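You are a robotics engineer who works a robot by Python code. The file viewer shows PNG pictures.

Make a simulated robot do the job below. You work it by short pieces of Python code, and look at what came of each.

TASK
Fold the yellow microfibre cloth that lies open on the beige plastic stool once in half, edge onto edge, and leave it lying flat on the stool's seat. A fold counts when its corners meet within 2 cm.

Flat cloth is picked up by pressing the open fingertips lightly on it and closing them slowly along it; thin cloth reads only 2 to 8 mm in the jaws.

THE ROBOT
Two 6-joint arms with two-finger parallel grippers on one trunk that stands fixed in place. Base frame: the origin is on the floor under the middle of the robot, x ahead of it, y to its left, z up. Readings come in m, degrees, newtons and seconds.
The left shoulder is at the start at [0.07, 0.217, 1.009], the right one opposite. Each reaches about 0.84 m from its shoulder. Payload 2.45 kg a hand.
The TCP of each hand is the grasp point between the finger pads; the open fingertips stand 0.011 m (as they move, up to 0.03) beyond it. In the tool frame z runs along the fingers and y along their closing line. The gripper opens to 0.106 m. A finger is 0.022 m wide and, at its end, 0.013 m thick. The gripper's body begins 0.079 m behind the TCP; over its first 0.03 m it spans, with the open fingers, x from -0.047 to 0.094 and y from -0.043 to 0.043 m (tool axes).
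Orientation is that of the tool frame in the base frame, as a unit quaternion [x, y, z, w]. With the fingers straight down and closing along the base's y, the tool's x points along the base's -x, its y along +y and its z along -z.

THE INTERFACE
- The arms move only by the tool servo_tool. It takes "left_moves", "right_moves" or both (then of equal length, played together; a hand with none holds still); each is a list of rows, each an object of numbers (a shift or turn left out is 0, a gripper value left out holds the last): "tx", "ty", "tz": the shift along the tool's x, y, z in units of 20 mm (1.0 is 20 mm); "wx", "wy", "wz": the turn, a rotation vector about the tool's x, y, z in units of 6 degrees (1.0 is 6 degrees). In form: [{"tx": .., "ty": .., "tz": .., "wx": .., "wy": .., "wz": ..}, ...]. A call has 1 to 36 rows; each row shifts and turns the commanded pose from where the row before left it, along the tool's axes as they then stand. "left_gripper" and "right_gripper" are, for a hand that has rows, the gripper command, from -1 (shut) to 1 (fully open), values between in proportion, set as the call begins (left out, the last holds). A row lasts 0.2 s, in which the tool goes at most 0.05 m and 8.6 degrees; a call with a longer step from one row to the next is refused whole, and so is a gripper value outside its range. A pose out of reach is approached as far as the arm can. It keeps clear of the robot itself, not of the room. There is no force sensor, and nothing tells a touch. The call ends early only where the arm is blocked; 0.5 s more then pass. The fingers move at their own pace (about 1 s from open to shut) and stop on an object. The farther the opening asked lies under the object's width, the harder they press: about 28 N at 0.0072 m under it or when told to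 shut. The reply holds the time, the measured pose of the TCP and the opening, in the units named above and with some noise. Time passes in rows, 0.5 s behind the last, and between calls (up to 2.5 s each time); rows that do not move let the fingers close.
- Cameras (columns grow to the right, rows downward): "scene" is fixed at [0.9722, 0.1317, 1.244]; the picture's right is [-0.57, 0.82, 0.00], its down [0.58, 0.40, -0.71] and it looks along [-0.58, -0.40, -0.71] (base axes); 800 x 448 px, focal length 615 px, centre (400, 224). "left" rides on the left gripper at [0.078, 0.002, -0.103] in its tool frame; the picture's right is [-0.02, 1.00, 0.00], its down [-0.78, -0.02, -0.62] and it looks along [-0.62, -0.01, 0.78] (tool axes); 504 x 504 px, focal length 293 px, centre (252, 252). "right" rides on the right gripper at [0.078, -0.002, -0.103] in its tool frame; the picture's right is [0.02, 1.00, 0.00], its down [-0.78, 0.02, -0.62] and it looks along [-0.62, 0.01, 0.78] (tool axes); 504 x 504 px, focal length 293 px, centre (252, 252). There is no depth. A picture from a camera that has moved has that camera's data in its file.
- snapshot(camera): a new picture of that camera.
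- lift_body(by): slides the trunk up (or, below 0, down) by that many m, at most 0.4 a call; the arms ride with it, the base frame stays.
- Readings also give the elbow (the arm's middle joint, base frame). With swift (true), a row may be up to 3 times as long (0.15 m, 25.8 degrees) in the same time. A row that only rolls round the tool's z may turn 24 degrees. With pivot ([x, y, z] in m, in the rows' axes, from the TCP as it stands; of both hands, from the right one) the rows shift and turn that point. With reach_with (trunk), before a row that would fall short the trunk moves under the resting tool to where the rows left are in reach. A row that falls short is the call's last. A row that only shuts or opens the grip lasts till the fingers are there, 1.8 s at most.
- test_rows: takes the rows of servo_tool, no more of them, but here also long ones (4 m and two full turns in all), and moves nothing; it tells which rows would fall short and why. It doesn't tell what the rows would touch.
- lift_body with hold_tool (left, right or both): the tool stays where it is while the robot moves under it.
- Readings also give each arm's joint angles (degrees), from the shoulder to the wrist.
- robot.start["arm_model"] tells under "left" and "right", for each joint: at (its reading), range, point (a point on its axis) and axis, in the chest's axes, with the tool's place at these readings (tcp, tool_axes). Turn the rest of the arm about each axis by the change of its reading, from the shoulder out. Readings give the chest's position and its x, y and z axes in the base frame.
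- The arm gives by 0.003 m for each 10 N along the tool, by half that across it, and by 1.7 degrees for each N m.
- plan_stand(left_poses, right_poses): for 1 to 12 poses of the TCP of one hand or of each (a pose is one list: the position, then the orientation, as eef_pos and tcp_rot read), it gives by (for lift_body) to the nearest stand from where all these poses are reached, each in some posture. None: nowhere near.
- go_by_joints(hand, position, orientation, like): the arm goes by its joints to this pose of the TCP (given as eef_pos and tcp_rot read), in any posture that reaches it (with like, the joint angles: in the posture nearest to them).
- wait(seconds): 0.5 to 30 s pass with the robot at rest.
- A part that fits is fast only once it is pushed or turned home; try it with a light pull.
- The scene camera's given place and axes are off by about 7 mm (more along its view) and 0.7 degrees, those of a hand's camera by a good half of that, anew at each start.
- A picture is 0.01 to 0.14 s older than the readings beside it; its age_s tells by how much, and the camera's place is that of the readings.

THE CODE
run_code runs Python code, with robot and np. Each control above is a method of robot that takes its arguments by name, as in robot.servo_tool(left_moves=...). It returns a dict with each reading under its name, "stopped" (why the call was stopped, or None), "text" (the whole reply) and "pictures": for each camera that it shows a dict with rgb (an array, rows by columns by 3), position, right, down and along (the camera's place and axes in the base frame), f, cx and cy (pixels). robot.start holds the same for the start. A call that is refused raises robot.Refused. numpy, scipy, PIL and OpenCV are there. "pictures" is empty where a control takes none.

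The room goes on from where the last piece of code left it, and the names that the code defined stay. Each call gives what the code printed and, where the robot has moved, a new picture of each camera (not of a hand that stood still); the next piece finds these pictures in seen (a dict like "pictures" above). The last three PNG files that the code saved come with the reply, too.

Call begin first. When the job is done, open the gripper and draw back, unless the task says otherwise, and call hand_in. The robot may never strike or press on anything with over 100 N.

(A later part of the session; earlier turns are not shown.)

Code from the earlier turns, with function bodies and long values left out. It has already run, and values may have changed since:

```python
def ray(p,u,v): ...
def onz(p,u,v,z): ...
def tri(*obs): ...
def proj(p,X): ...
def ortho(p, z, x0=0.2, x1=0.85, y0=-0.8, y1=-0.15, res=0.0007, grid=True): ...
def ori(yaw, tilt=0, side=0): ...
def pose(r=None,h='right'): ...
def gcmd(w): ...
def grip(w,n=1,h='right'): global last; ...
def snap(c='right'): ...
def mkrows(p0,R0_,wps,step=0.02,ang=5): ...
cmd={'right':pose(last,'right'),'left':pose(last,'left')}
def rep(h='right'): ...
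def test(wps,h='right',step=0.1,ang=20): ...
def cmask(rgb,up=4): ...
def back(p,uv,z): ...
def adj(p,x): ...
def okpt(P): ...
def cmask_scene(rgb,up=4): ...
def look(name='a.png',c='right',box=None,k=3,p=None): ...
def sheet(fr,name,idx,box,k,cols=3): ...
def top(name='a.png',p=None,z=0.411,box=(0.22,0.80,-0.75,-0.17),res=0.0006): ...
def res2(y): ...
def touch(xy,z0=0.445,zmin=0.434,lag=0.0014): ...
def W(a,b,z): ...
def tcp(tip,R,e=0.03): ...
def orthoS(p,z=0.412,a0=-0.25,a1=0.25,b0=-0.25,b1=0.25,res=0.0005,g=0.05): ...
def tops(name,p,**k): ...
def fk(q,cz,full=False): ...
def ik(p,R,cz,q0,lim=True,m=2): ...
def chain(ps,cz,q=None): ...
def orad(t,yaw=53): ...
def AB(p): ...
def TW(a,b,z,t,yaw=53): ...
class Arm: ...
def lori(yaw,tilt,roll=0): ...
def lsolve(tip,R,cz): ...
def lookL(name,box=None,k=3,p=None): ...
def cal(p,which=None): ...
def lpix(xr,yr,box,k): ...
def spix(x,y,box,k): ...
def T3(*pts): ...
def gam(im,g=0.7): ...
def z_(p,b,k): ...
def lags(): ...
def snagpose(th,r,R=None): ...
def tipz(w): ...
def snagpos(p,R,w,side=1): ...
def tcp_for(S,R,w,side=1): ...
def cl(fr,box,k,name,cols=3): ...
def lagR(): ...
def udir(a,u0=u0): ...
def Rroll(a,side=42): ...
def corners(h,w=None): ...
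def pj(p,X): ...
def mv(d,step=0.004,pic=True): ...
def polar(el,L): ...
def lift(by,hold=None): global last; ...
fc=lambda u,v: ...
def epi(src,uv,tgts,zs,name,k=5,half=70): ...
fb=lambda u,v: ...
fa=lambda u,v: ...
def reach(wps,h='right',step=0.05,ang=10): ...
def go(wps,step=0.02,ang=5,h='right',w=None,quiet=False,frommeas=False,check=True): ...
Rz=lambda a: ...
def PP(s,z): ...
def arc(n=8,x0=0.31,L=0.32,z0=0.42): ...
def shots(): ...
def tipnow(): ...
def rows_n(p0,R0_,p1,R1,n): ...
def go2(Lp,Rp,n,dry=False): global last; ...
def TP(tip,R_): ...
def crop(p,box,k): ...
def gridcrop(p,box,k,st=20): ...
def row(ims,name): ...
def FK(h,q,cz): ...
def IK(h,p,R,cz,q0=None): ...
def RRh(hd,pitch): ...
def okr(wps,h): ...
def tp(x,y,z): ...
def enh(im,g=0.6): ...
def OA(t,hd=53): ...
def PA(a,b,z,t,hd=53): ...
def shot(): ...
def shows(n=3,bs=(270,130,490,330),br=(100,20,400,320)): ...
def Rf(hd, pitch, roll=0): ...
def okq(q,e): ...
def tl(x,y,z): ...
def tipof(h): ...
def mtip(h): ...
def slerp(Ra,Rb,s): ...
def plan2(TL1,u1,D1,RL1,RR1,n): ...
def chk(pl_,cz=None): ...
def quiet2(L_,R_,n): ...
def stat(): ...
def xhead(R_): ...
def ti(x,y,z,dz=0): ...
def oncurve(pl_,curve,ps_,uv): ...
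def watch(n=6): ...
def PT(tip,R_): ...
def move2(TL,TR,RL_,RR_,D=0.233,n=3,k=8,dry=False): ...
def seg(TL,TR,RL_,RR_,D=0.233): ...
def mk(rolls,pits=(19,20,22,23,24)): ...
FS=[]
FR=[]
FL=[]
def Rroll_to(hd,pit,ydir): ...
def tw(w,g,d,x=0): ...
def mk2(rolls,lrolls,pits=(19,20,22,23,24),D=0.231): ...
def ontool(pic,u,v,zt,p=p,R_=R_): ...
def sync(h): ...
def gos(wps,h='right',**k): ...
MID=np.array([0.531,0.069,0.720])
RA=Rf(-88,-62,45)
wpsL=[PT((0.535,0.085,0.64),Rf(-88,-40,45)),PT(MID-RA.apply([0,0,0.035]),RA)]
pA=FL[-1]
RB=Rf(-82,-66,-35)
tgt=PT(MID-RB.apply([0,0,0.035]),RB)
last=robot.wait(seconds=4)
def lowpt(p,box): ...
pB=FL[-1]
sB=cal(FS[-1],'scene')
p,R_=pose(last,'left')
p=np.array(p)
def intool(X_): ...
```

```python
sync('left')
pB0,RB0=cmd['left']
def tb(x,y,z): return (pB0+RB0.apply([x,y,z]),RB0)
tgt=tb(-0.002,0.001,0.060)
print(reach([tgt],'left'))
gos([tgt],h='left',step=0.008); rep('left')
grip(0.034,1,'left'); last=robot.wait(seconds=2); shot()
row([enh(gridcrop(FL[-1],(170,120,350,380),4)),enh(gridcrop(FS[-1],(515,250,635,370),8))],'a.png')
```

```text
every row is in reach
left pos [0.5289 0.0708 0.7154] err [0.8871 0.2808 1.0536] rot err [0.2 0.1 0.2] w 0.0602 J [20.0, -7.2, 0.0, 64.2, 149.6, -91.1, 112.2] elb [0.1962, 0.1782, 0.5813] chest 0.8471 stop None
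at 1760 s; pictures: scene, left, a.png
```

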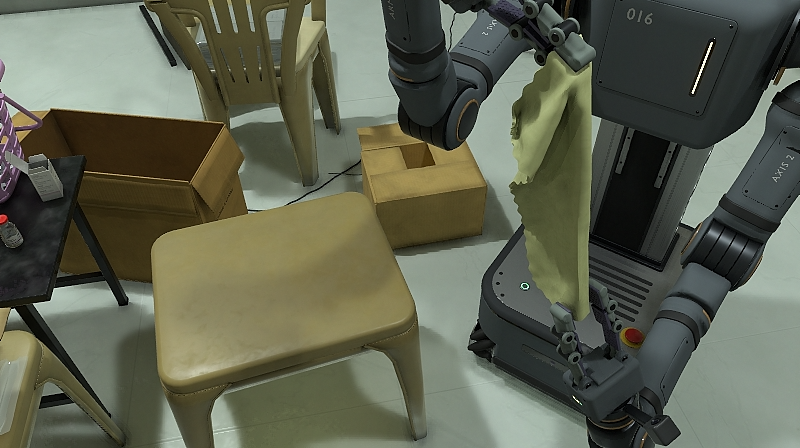

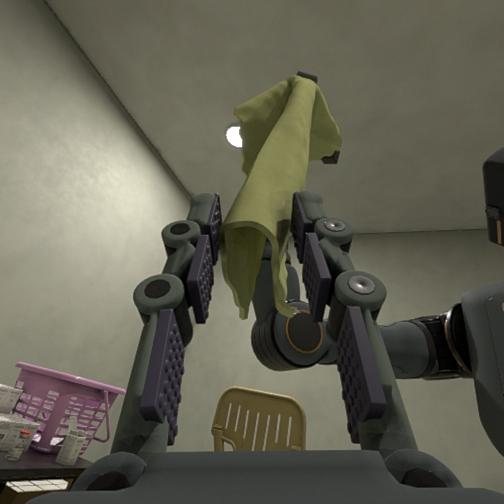

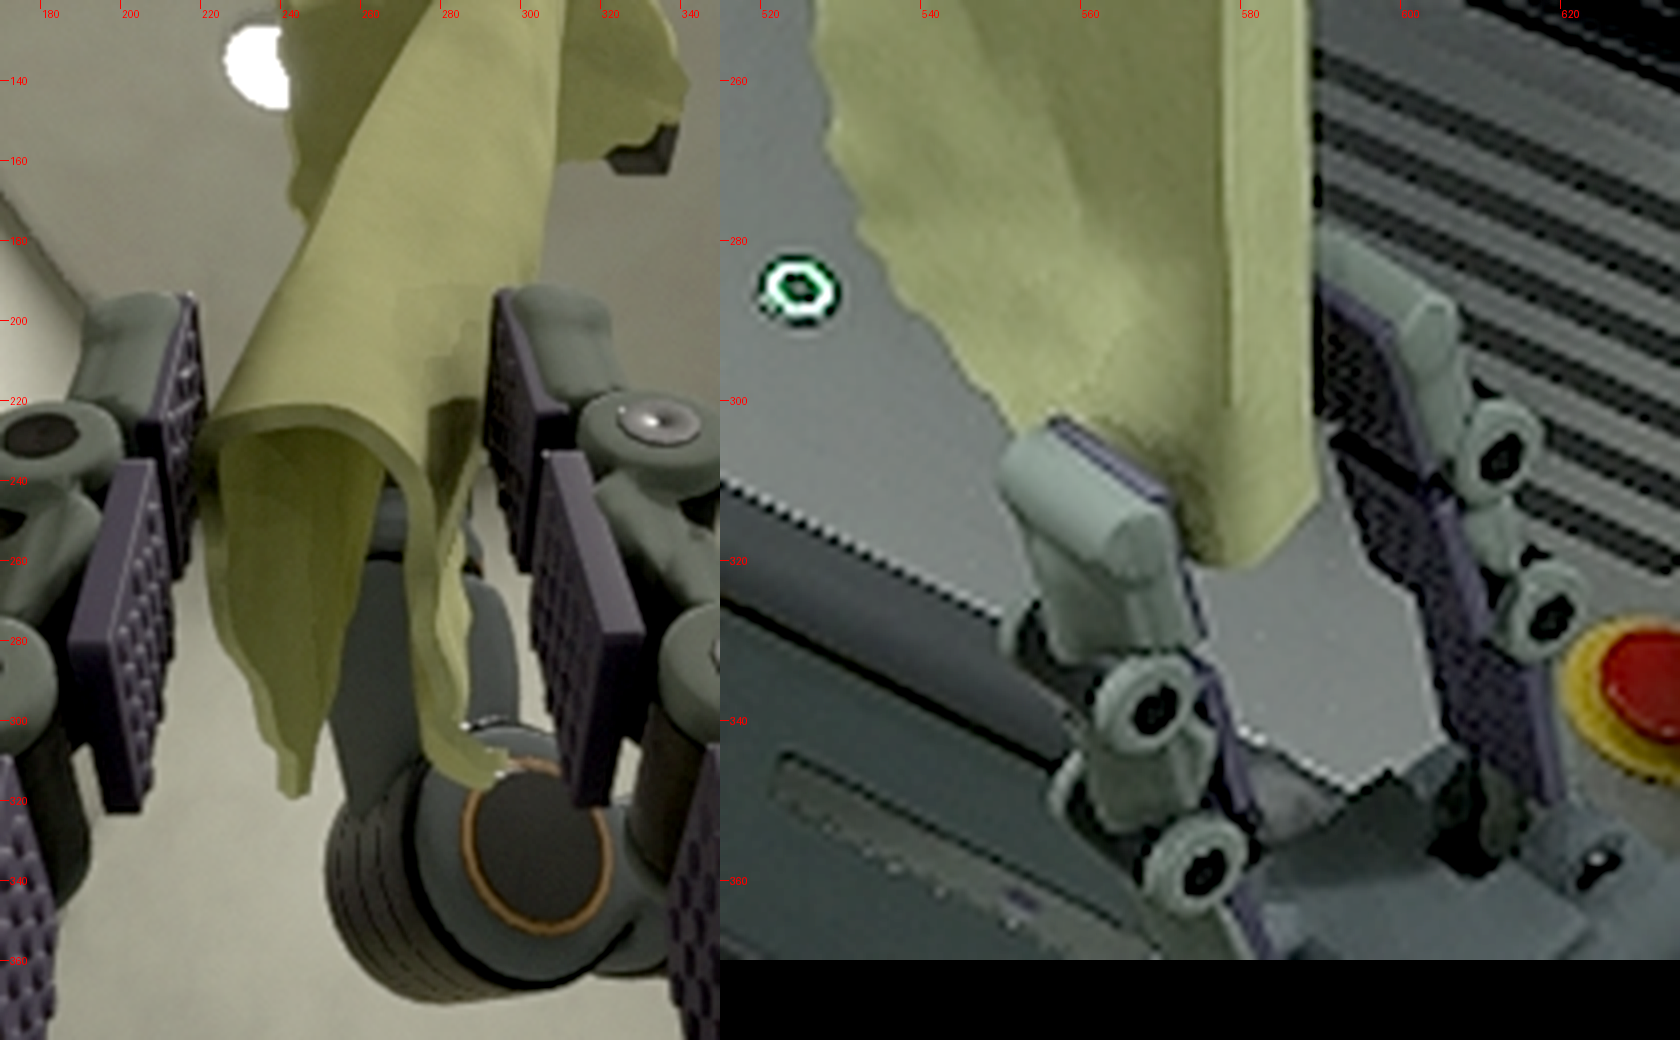

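```python
ims=[]
for w in (0.024,0.017,0.010):
    grip(w,1,'left'); last=robot.wait(seconds=0.7); pp=snap('left'); ims.append(enh(gridcrop(pp,(200,170,320,350),5)))
    print(last['left_gripper_width'])
row(ims,'a.png')
```

```text
0.0218
0.0158
0.009
at 1769 s; pictures: scene, left, a.png
```

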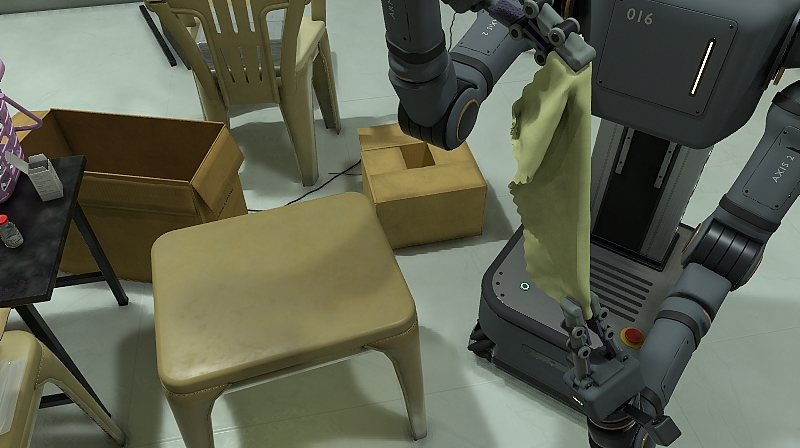

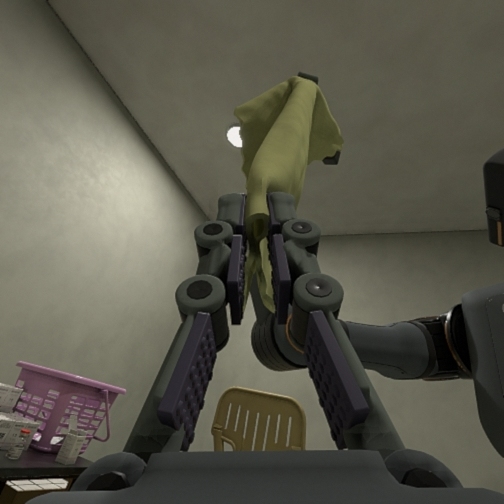

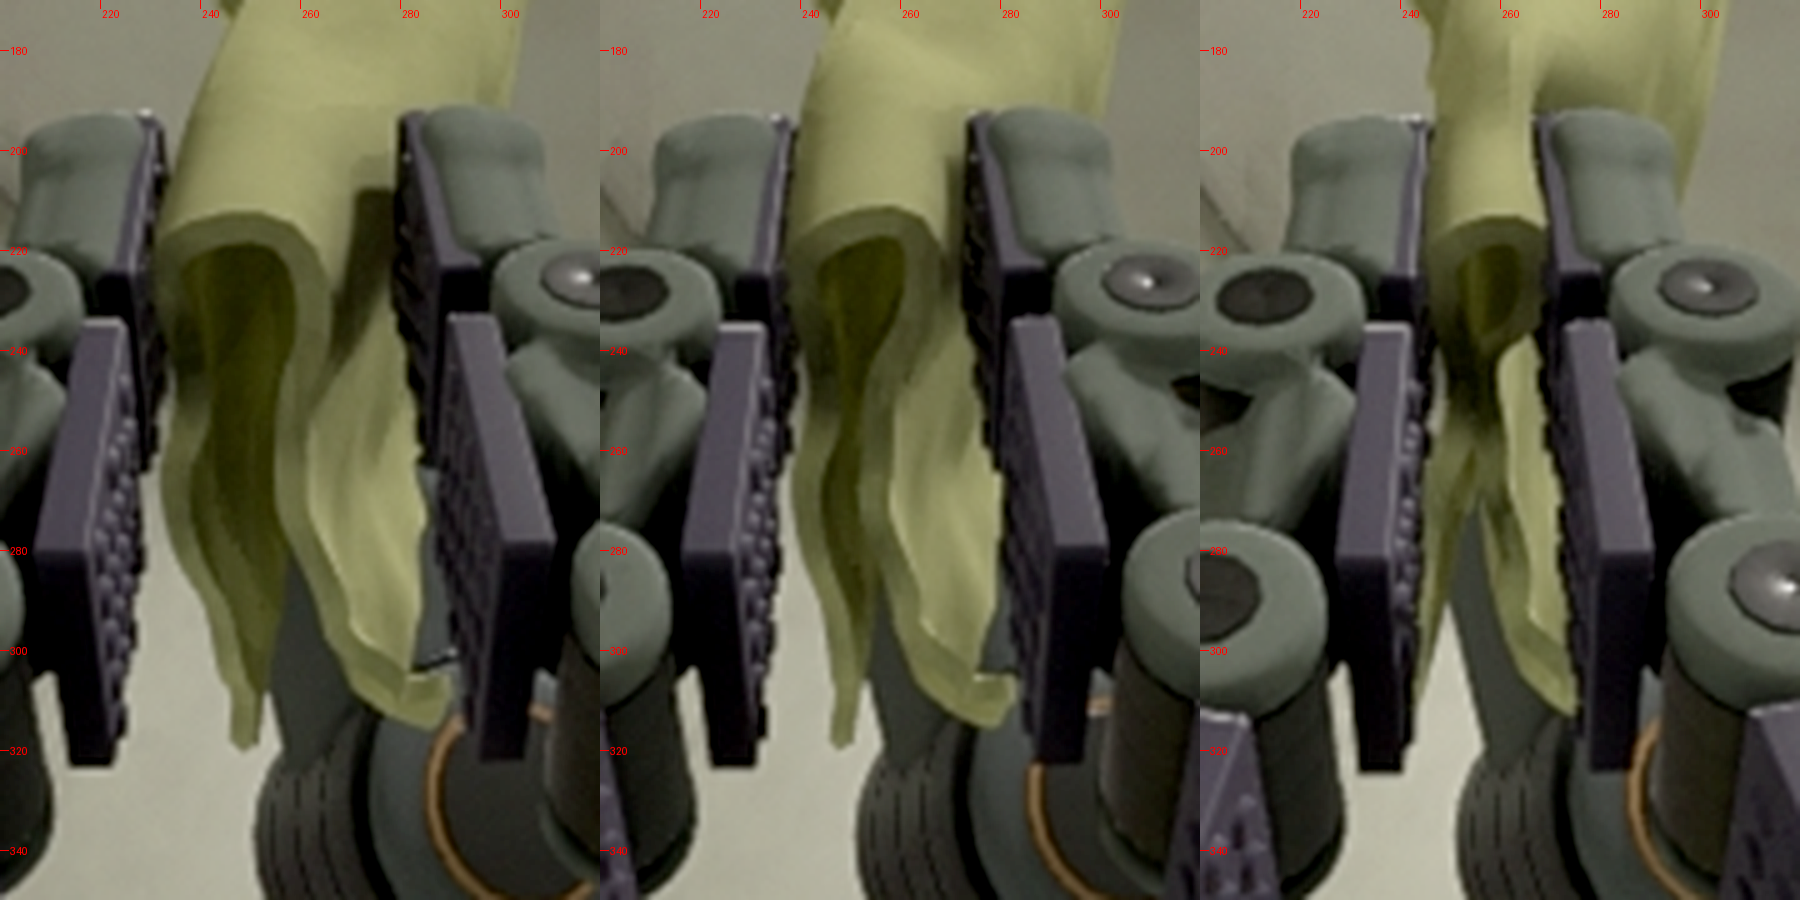

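```python
grip(0.003,1,'left'); print(watch(5)); last=robot.wait(seconds=0.5); stat(); shot()
row([enh(gridcrop(FL[-1],(200,170,320,350),5)),enh(gridcrop(FS[-1],(505,230,625,350),8))],'a.png')
ps=cal(FS[-1],'scene'); p,R_=pose(last,'left'); p=np.array(p)
```

```text
[0.0062, 0.0062, 0.0062, 0.0062, 0.0062]
D 0.2437 cmdD 0.244 w 0.0062 0.0023 None
at 1773 s; pictures: scene, a.png
```

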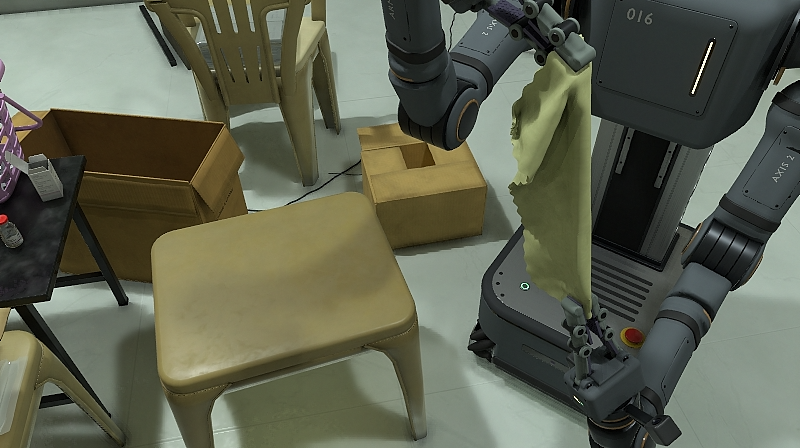

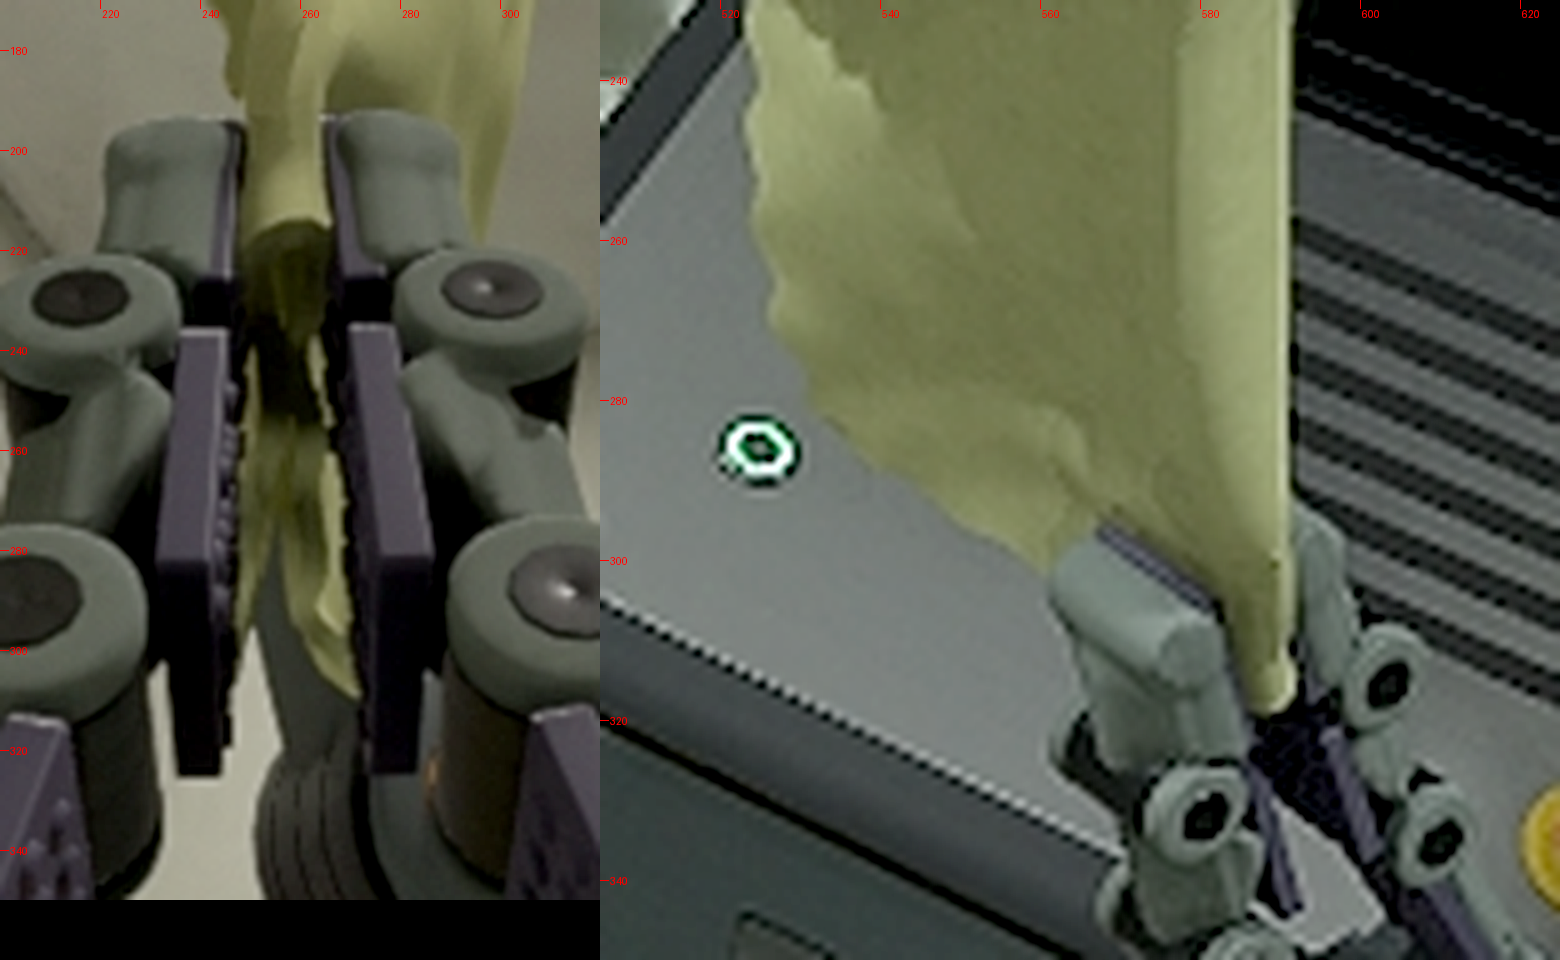

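```python
def onplane(pic,u,v,y):
    o,d=ray(pic,u,v); o=R_.inv().apply(o-p); d=R_.inv().apply(d); return (o+d*(y-o[1])/d[1])*1000
for y in (-0.002,-0.008,-0.014):
    print(y,[onplane(ps,*uv,y).round(0) for uv in [(531,281),(526,270),(524.5,258),(523.5,245),(538,288),(549,295),(560,301)]])
print([onplane(ps,*uv,0).round(0) for uv in [(591,317),(591,300),(591,260)]])
print(intool(tri((FL[-1],256,215),(ps,590,316))[0]))
```

```text
-0.002 [array([-104.,   -2.,  -12.]), array([-106.,   -2.,    5.]), array([-98.,  -2.,  29.]), array([-89.,  -2.,  54.]), array([-92.,  -2., -16.]), array([-70.,  -2., -14.]), array([-48.,  -2., -10.])]
-0.008 [array([-90.,  -8.,   1.]), array([-93.,  -8.,  17.]), array([-85.,  -8.,  40.]), array([-76.,  -8.,  65.]), array([-79.,  -8.,  -3.]), array([-57.,  -8.,  -1.]), array([-36.,  -8.,   3.])]
-0.014 [array([-77., -14.,  13.]), array([-79., -14.,  29.]), array([-72., -14.,  52.]), array([-63., -14.,  76.]), array([-65., -14.,   9.]), array([-45., -14.,  11.]), array([-24., -14.,  15.])]
[array([ 4.,  0., -2.]), array([14.,  0., 30.]), array([36.,  0., 97.])]
[8.9 0.5 5.1]
at 1773 s; pictures: none, as the robot has not moved
```

```python
sync('left'); sync('right'); stat()
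PL=plan2([0.49,-0.02,0.64],[-0.05,-1,0],0.240,Rf(-88,5,-5),Rf(84,10,-80),6)
chk(PL)
```

```text
D 0.2437 cmdD 0.2437 w 0.0062 0.0023 None
True [ 20.  -4.   0.  65. 141. -92. 110.] True [  62.   16.    0.  102.   90. -106.   79.]
True [ 19.  -0.   0.  69. 132. -91. 110.] True [ 50.  33.   0. 104. 105. -97.  71.]
True [ 18.   2.   0.  75. 122. -90. 110.] True [ 35.  48.   0. 103. 119. -88.  56.]
True [ 17.   3.   0.  82. 112. -88. 112.] True [ 22.  58.   0.  99. 130. -83.  38.]
True [ 15.   4.   0.  90. 100. -88. 114.] True [ 13.  57.   0.  92. 134. -85.  25.]
True [ 14.   2.   0.  98.  86. -90. 117.] True [ 11.  51.   0.  82. 130. -91.  16.]
at 1773 s; pictures: none, as the robot has not moved
```

```python
for L_,R2_ in PL:
    quiet2(L_,R2_,9); stat()
last=robot.wait(seconds=1); shot()
row([enh(gridcrop(FS[-1],(330,170,570,370),5))],'a.png')
row([enh(gridcrop(FL[-1],(170,20,350,380),3)),enh(gridcrop(FR[-1],(80,20,340,320),3))],'b.png')
```

```text
D 0.2432 cmdD 0.2431 w 0.0062 0.0023 None
D 0.243 cmdD 0.2425 w 0.0062 0.0023 None
D 0.2408 cmdD 0.2419 w 0.0062 0.0023 None
D 0.2421 cmdD 0.2412 w 0.0062 0.0023 None
D 0.2407 cmdD 0.2406 w 0.0062 0.0023 None
D 0.2421 cmdD 0.24 w 0.0062 0.0023 None
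at 1790 s; pictures: scene, right, left, a.png, b.png
```

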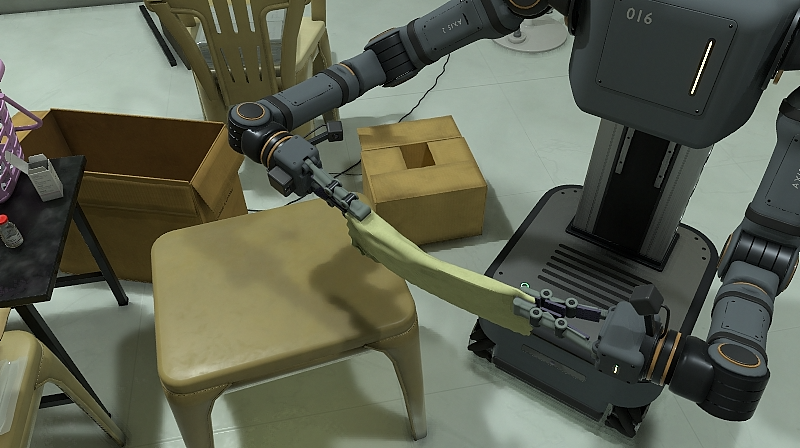

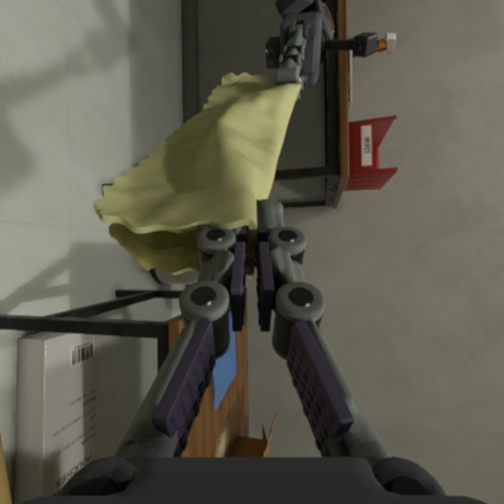

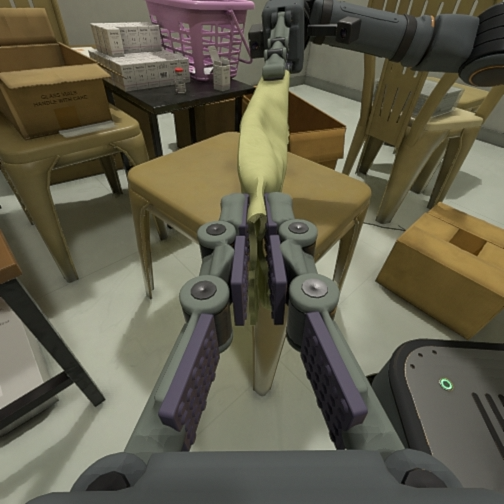

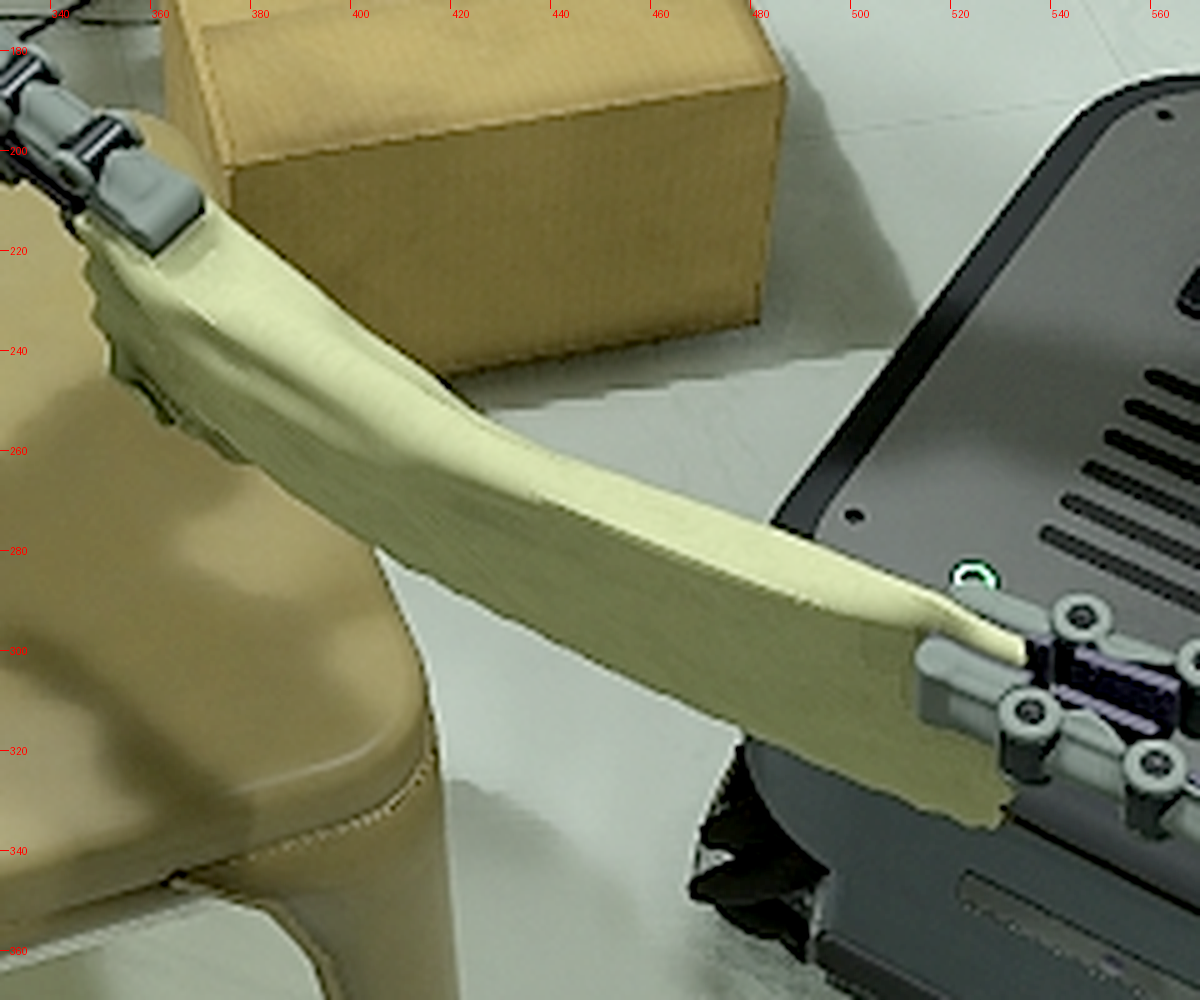

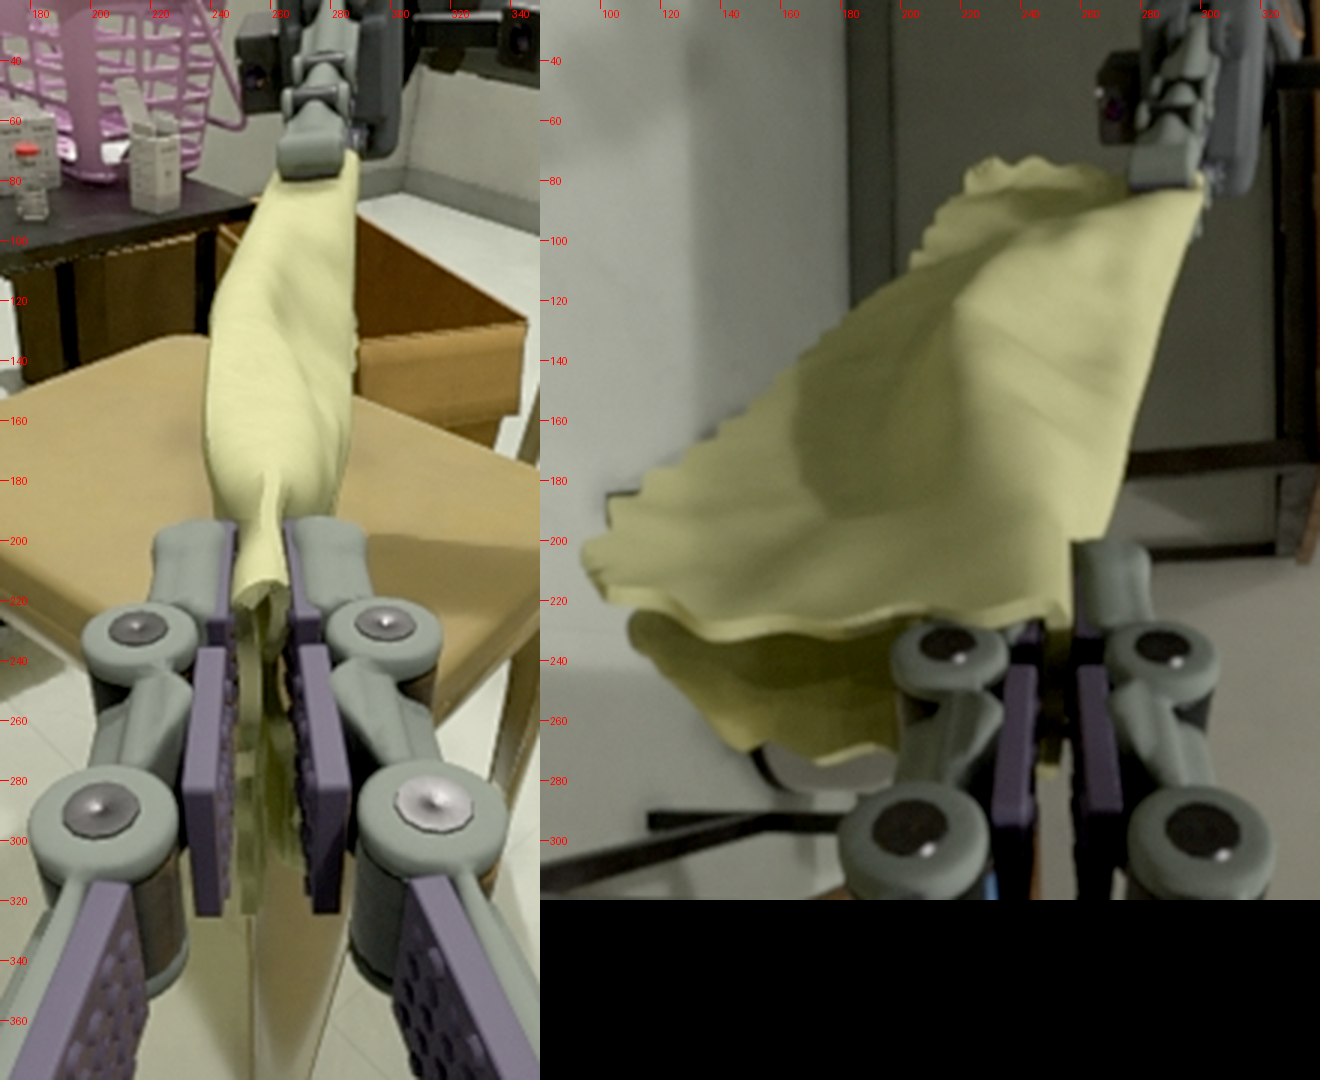

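```python
pl=FL[-1]; ps=cal(FS[-1],'scene'); pr=cal(FR[-1],'right'); p,R_=pose(last,'left'); p=np.array(p)
for n,obs in [('K4',[(pl,253,324),(ps,529,335)]),('K4b',[(pl,253,324),(ps,532,330)]),('K3',[(pl,275,313),(pr,223,78)]),('K3b',[(pl,275,313),(pr,229,73)]),('crease',[(pl,257,214),(ps,534,299)])]:
    X_,r=tri(*obs); print(n,X_.round(4),intool(X_),round(r[0]*1000,1))
print(onplane(pr,223,78,0.006),onplane(pr,229,73,0.012),onplane(pr,212,96,0.006),onplane(pr,300,79,0.0))
print(onplane(ps,529,335,-0.002),onplane(ps,515,333,-0.002))
```

```text
K4 [0.4836 0.002  0.5669] [-75.9  -0.6  15.6] 0.4
K4b [0.4827 0.0055 0.5761] [-67.1   0.8  11.3] 2.8
K3 [ 0.4739 -0.0056  0.5705] [-72.5   9.6  22.5] 4.1
K3b [ 0.473  -0.0005  0.5771] [-66.4  10.8  16.8] 2.3
crease [ 0.4884 -0.0017  0.6489] [ 6.3  1.4 12.6] 1.5
[-71.492    6.      24.7994] [-62.2737  12.      28.9986] [-67.5992   6.      76.7825] [13.5429  0.     16.1802]
[-73.0024  -2.      15.2369] [-81.8946  -2.      35.041 ]
at 1790 s; pictures: none, as the robot has not moved
```

```python
lift(0.832-last['chest position'][2]); sync('left'); sync('right'); stat()
def mk3(rolls,lrolls,pits=(19,20,22,23,24),D=0.242,dl=0.004,dr=0.008):
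    return [seg([0.437,-0.076,0.52+dl],[0.402,-0.31,0.52+dr],Rf(-97,2,lrolls[0]),Rf(82,pits[0],rolls[0]),D),
     seg([0.442,-0.083,0.495+dl],[0.405,-0.317,0.492+dr],Rf(-97,2,lrolls[1]),Rf(82,pits[1],rolls[1]),D),
     seg([0.468,-0.095,0.475+dl],[0.445,-0.33,0.473+dr],Rf(-95,1,lrolls[2]),Rf(84,pits[2],rolls[2]),D),
     seg([0.486,-0.104,0.45+dl],[0.473,-0.339,0.452+dr],Rf(-92,0,lrolls[3]),Rf(86,pits[3],rolls[3]),D),
     seg([0.498,-0.111,0.428+dl],[0.488,-0.345,0.436+dr-0.002],Rf(-91,0,lrolls[4]),Rf(86,pits[4],rolls[4]),D)]
LAY3=mk3([-118,-112,-95,-72,-45],[-8,-15,-40,-60,-78])
def tipP(P_): return P_[0]+P_[1].apply([0,0,0.03])
mid=plan2(tipP(LAY3[0][0]),tipP(LAY3[0][1])-tipP(LAY3[0][0]),0.242,LAY3[0][0][1],LAY3[0][1][1],2)
chk(mid); chk(LAY3)
for q_ in mid+[LAY3[1]]:
    quiet2(*q_,9); stat()
shot()
row([gridcrop(FS[-1],(280,170,580,390),4)],'a.png')
```

```text
lifted -0.014100000000000001 None
left pos [0.4897 0.0099 0.6288] err [0.743  0.0324 0.2853] rot err [-0.1 -0.2  0. ] w 0.0062 J [14.0, 2.1, 0.0, 98.2, 87.0, -89.6, 116.9] elb [0.1716, 0.2306, 0.5537] chest 0.8333 stop None
right pos [ 0.4751 -0.2888  0.632 ] err [0.1732 0.2829 0.8906] rot err [ 0.1 -0.  -0.2] w 0.0023 J [9.8, 51.6, 0.0, 83.7, 130.7, -89.8, 15.8] elb [0.1295, -0.4481, 0.6539] chest 0.8333 stop None
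D 0.2398 cmdD 0.2398 w 0.0062 0.0023 None
True [ 11.  -3.   0.  92.  84. -93. 109.] True [ -1.  58.   0.  84. 134. -88. -13.]
True [  9.  -8.   0.  84.  81. -96. 101.] True [-15.  67.   0.  84. 141. -82. -44.]
True [  9.  -8.   0.  84.  81. -96. 101.] True [-15.  67.   0.  84. 141. -82. -44.]
True [ 10.  -8.   0.  77.  80. -95. 103.] True [-10.  60.   0.  79. 132. -87. -37.]
True [ 15.  -8.   0.  67.  81. -91. 122.] True [  9.  48.   0.  63. 114. -99. -18.]
True [ 19.  -9.   0.  56.  82. -87. 135.] True [  24.   41.    0.   45.   99. -107.   -2.]
True [ 24.  -9.   0.  45.  84. -85. 147.] True [  35.   38.    0.   29.   88. -109.   17.]
D 0.2432 cmdD 0.2409 w 0.0062 0.0023 None
D 0.2429 cmdD 0.242 w 0.0062 0.0023 None
D 0.2435 cmdD 0.242 w 0.0062 0.0023 None
at 1799 s; pictures: scene, right, left, a.png
```

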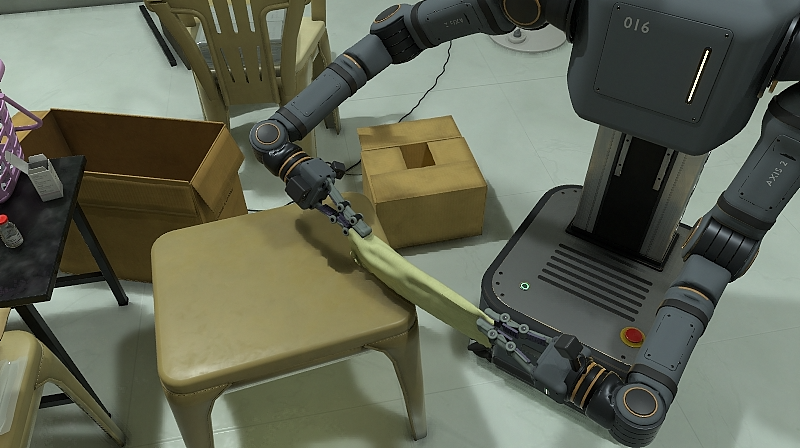

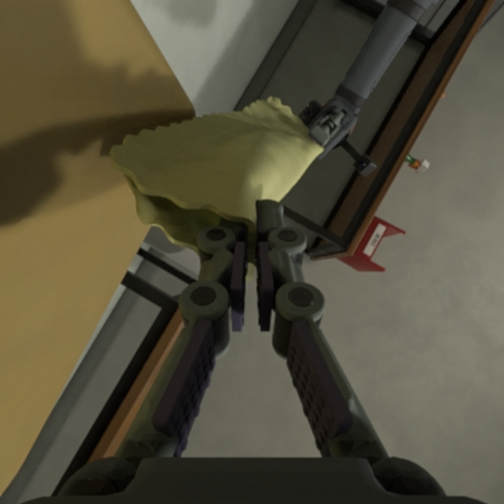

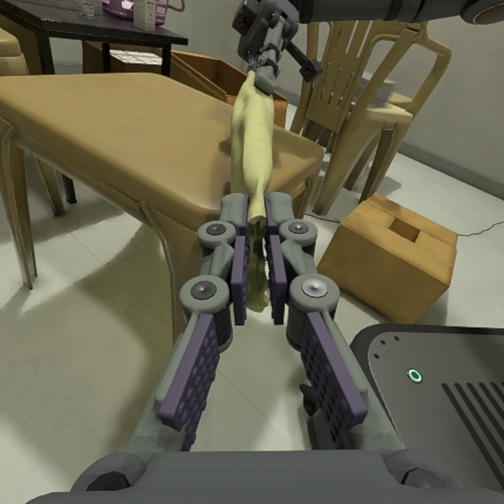

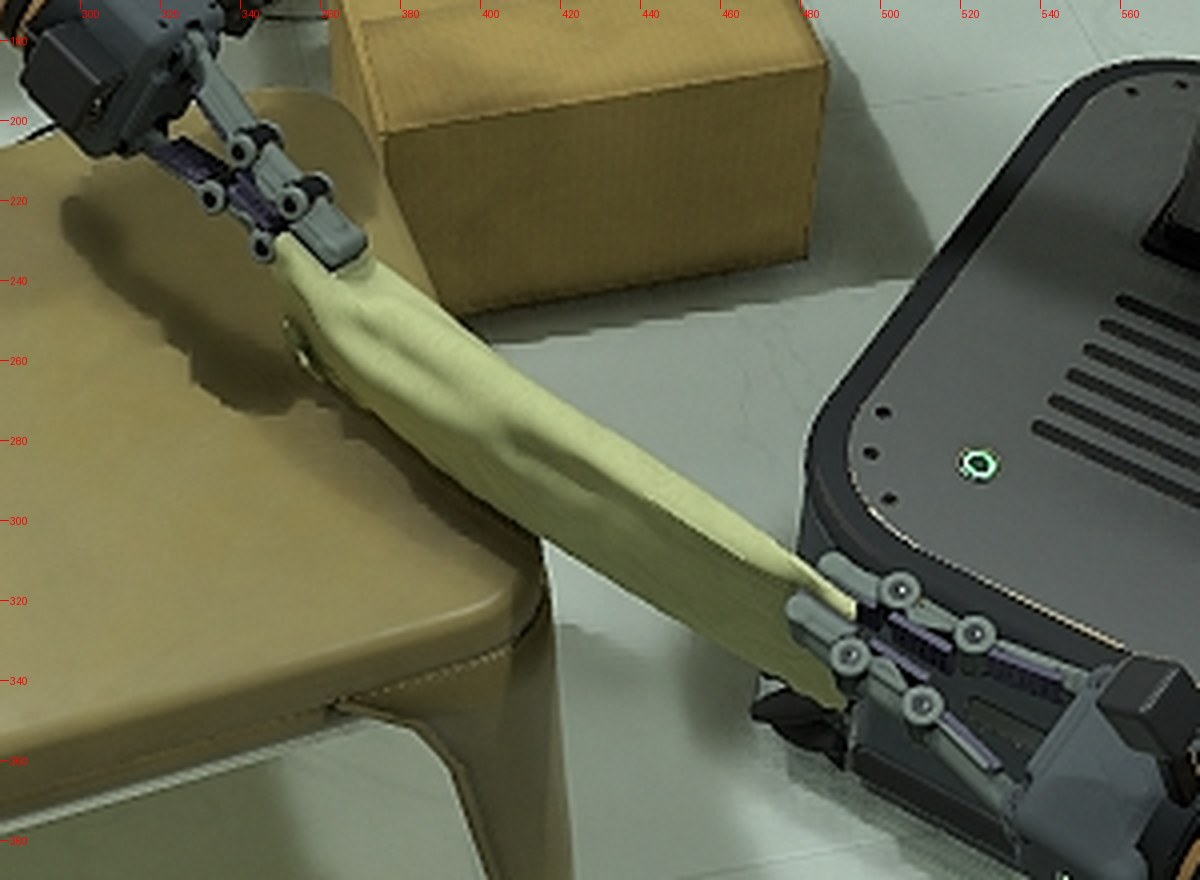

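```python
for k in (2,3,4):
    quiet2(*LAY3[k],9); stat()
print(mtip('left'),mtip('right'))
shot()
row([gridcrop(FS[-1],(260,220,520,420),5)],'a.png')
row([gridcrop(FL[-1],(120,30,400,360),3),gridcrop(FR[-1],(70,0,370,330),3)],'b.png')
```

```text
D 0.2446 cmdD 0.242 w 0.0062 0.0023 None
D 0.2403 cmdD 0.242 w 0.0021 0.0023 None
D 0.2411 cmdD 0.242 w 0.0038 0.0023 None
[ 0.4983 -0.1109  0.4311] [ 0.4875 -0.3516  0.4394]
at 1808 s; pictures: scene, right, left, a.png, b.png
```

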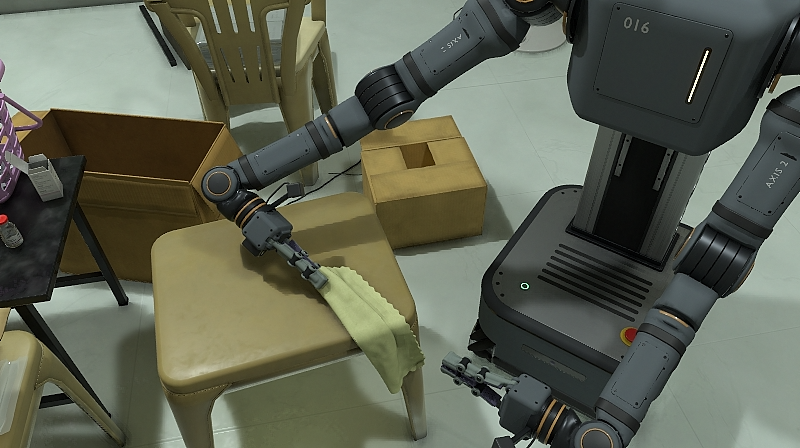

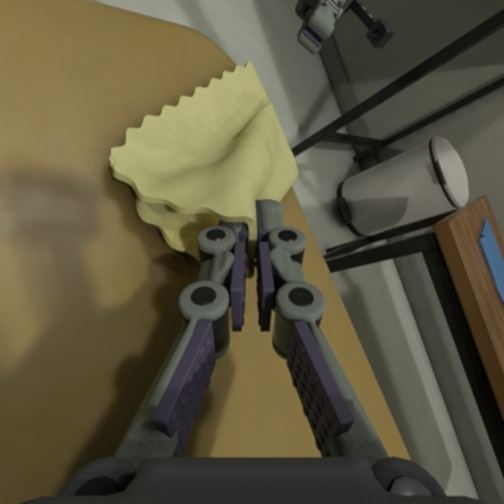

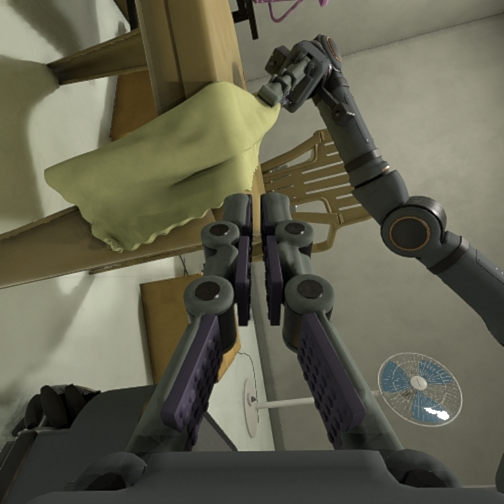

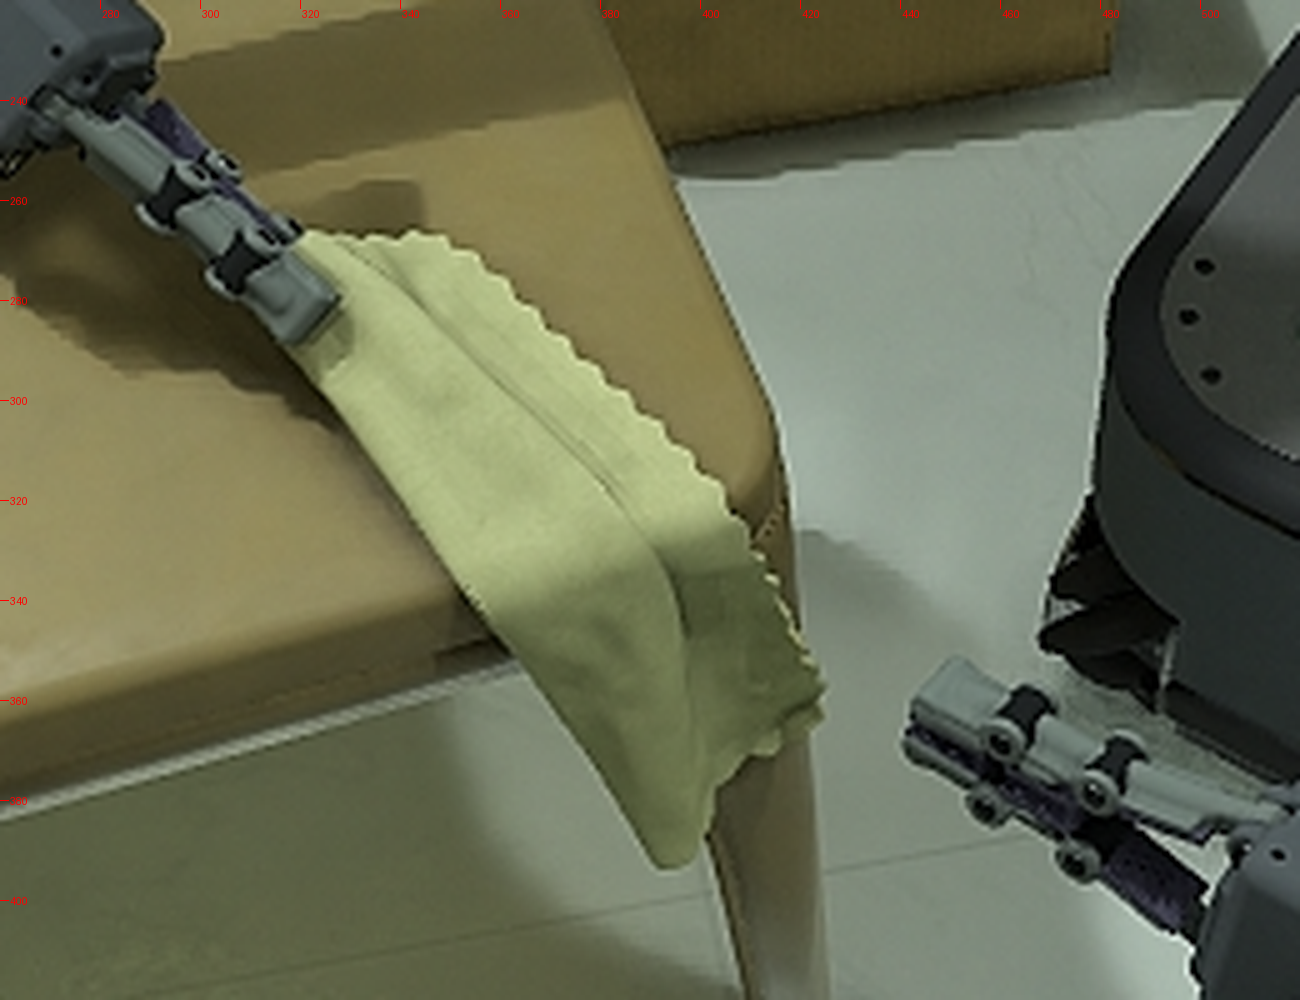

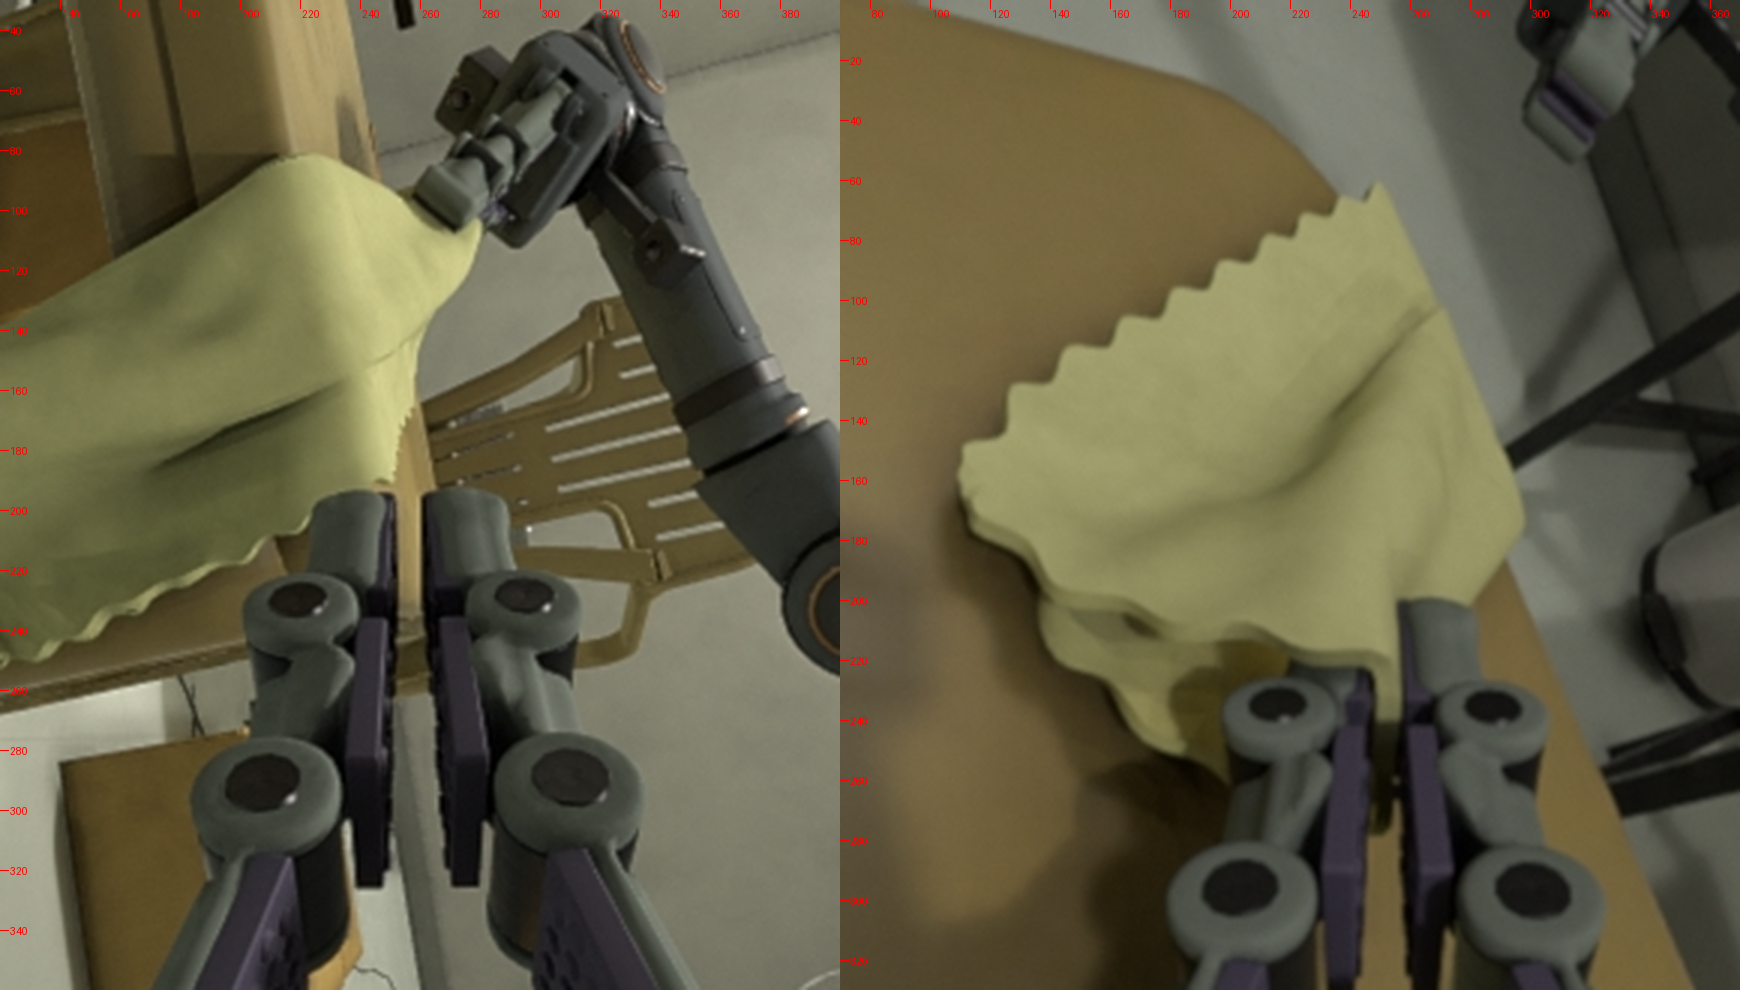

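```python
grip(0.012,1,'left')
quiet2(PT((0.50,-0.06,0.46),Rf(-92,3,-50)),PT((0.486,-0.375,0.442),Rf(81,24,-45)),8); stat()
quiet2(PT((0.505,-0.03,0.51),Rf(-93,7,-20)),PT((0.483,-0.414,0.443),Rf(74,23,-45)),8); stat()
gos([PT((0.52,-0.04,0.55),Rf(-95,10,0))],h='left')
lift(-0.03,'right'); sync('right'); sync('left'); print(mtip('right'))
s0=snap('scene')
gos([PT(W(-0.04,-0.02,.443),Rf(66,22,-45)),PT(W(-0.035,-0.06,.443),Rf(60,21,-45))],step=0.006,ang=2)
s1=snap('scene')
gos([PT(W(-0.03,-0.095,.442),Rf(57,21,-45)),PT(W(-0.03,-0.115,0.440),Rf(55,21,-45))],step=0.006,ang=2); stat()
print(mtip('right'),AB(mtip('right')))
gos([PT((0.52,-0.075,0.50),Rf(-95,10,0))],h='left')
shot()
row([gridcrop(s0,(260,190,420,400),3),gridcrop(s1,(260,190,420,400),3),gridcrop(FS[-1],(260,190,420,400),3)],'a.png')
row([enh(gridcrop(FL[-1],(150,70,310,180),7)),enh(gridcrop(FS[-1],(280,290,365,355),10))],'b.png')
```

```text
D 0.3152 cmdD 0.3158 w 0.0115 0.0023 None
D 0.3917 cmdD 0.3904 w 0.0115 0.0023 None
lifted -0.030400000000000094 None
left pos [ 0.5221 -0.0092  0.5252] err [-0.4749  1.3682  0.3906] rot err [ 0.3 -0.  -0.4] w 0.0115 J [24.0, -1.8, 0.0, 75.2, 78.8, -96.4, 98.1] elb [0.2165, 0.2072, 0.5412] chest 0.8018 stop None
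right pos [ 0.4753 -0.4405  0.4544] err [-0.0882  0.0454 -0.3219] rot err [-0.1  0.1  0.3] w 0.0023 J [23.5, 47.6, 0.0, 40.6, 106.5, -102.4, 25.7] elb [0.1782, -0.437, 0.6292] chest 0.8018 stop None
[ 0.4827 -0.4139  0.4426]
D 0.5083 cmdD 0.5082 w 0.0115 0.0023 None
[ 0.4114 -0.5287  0.4384] [-0.0304 -0.1152]
at 1824 s; pictures: scene, right, left, a.png, b.png
```

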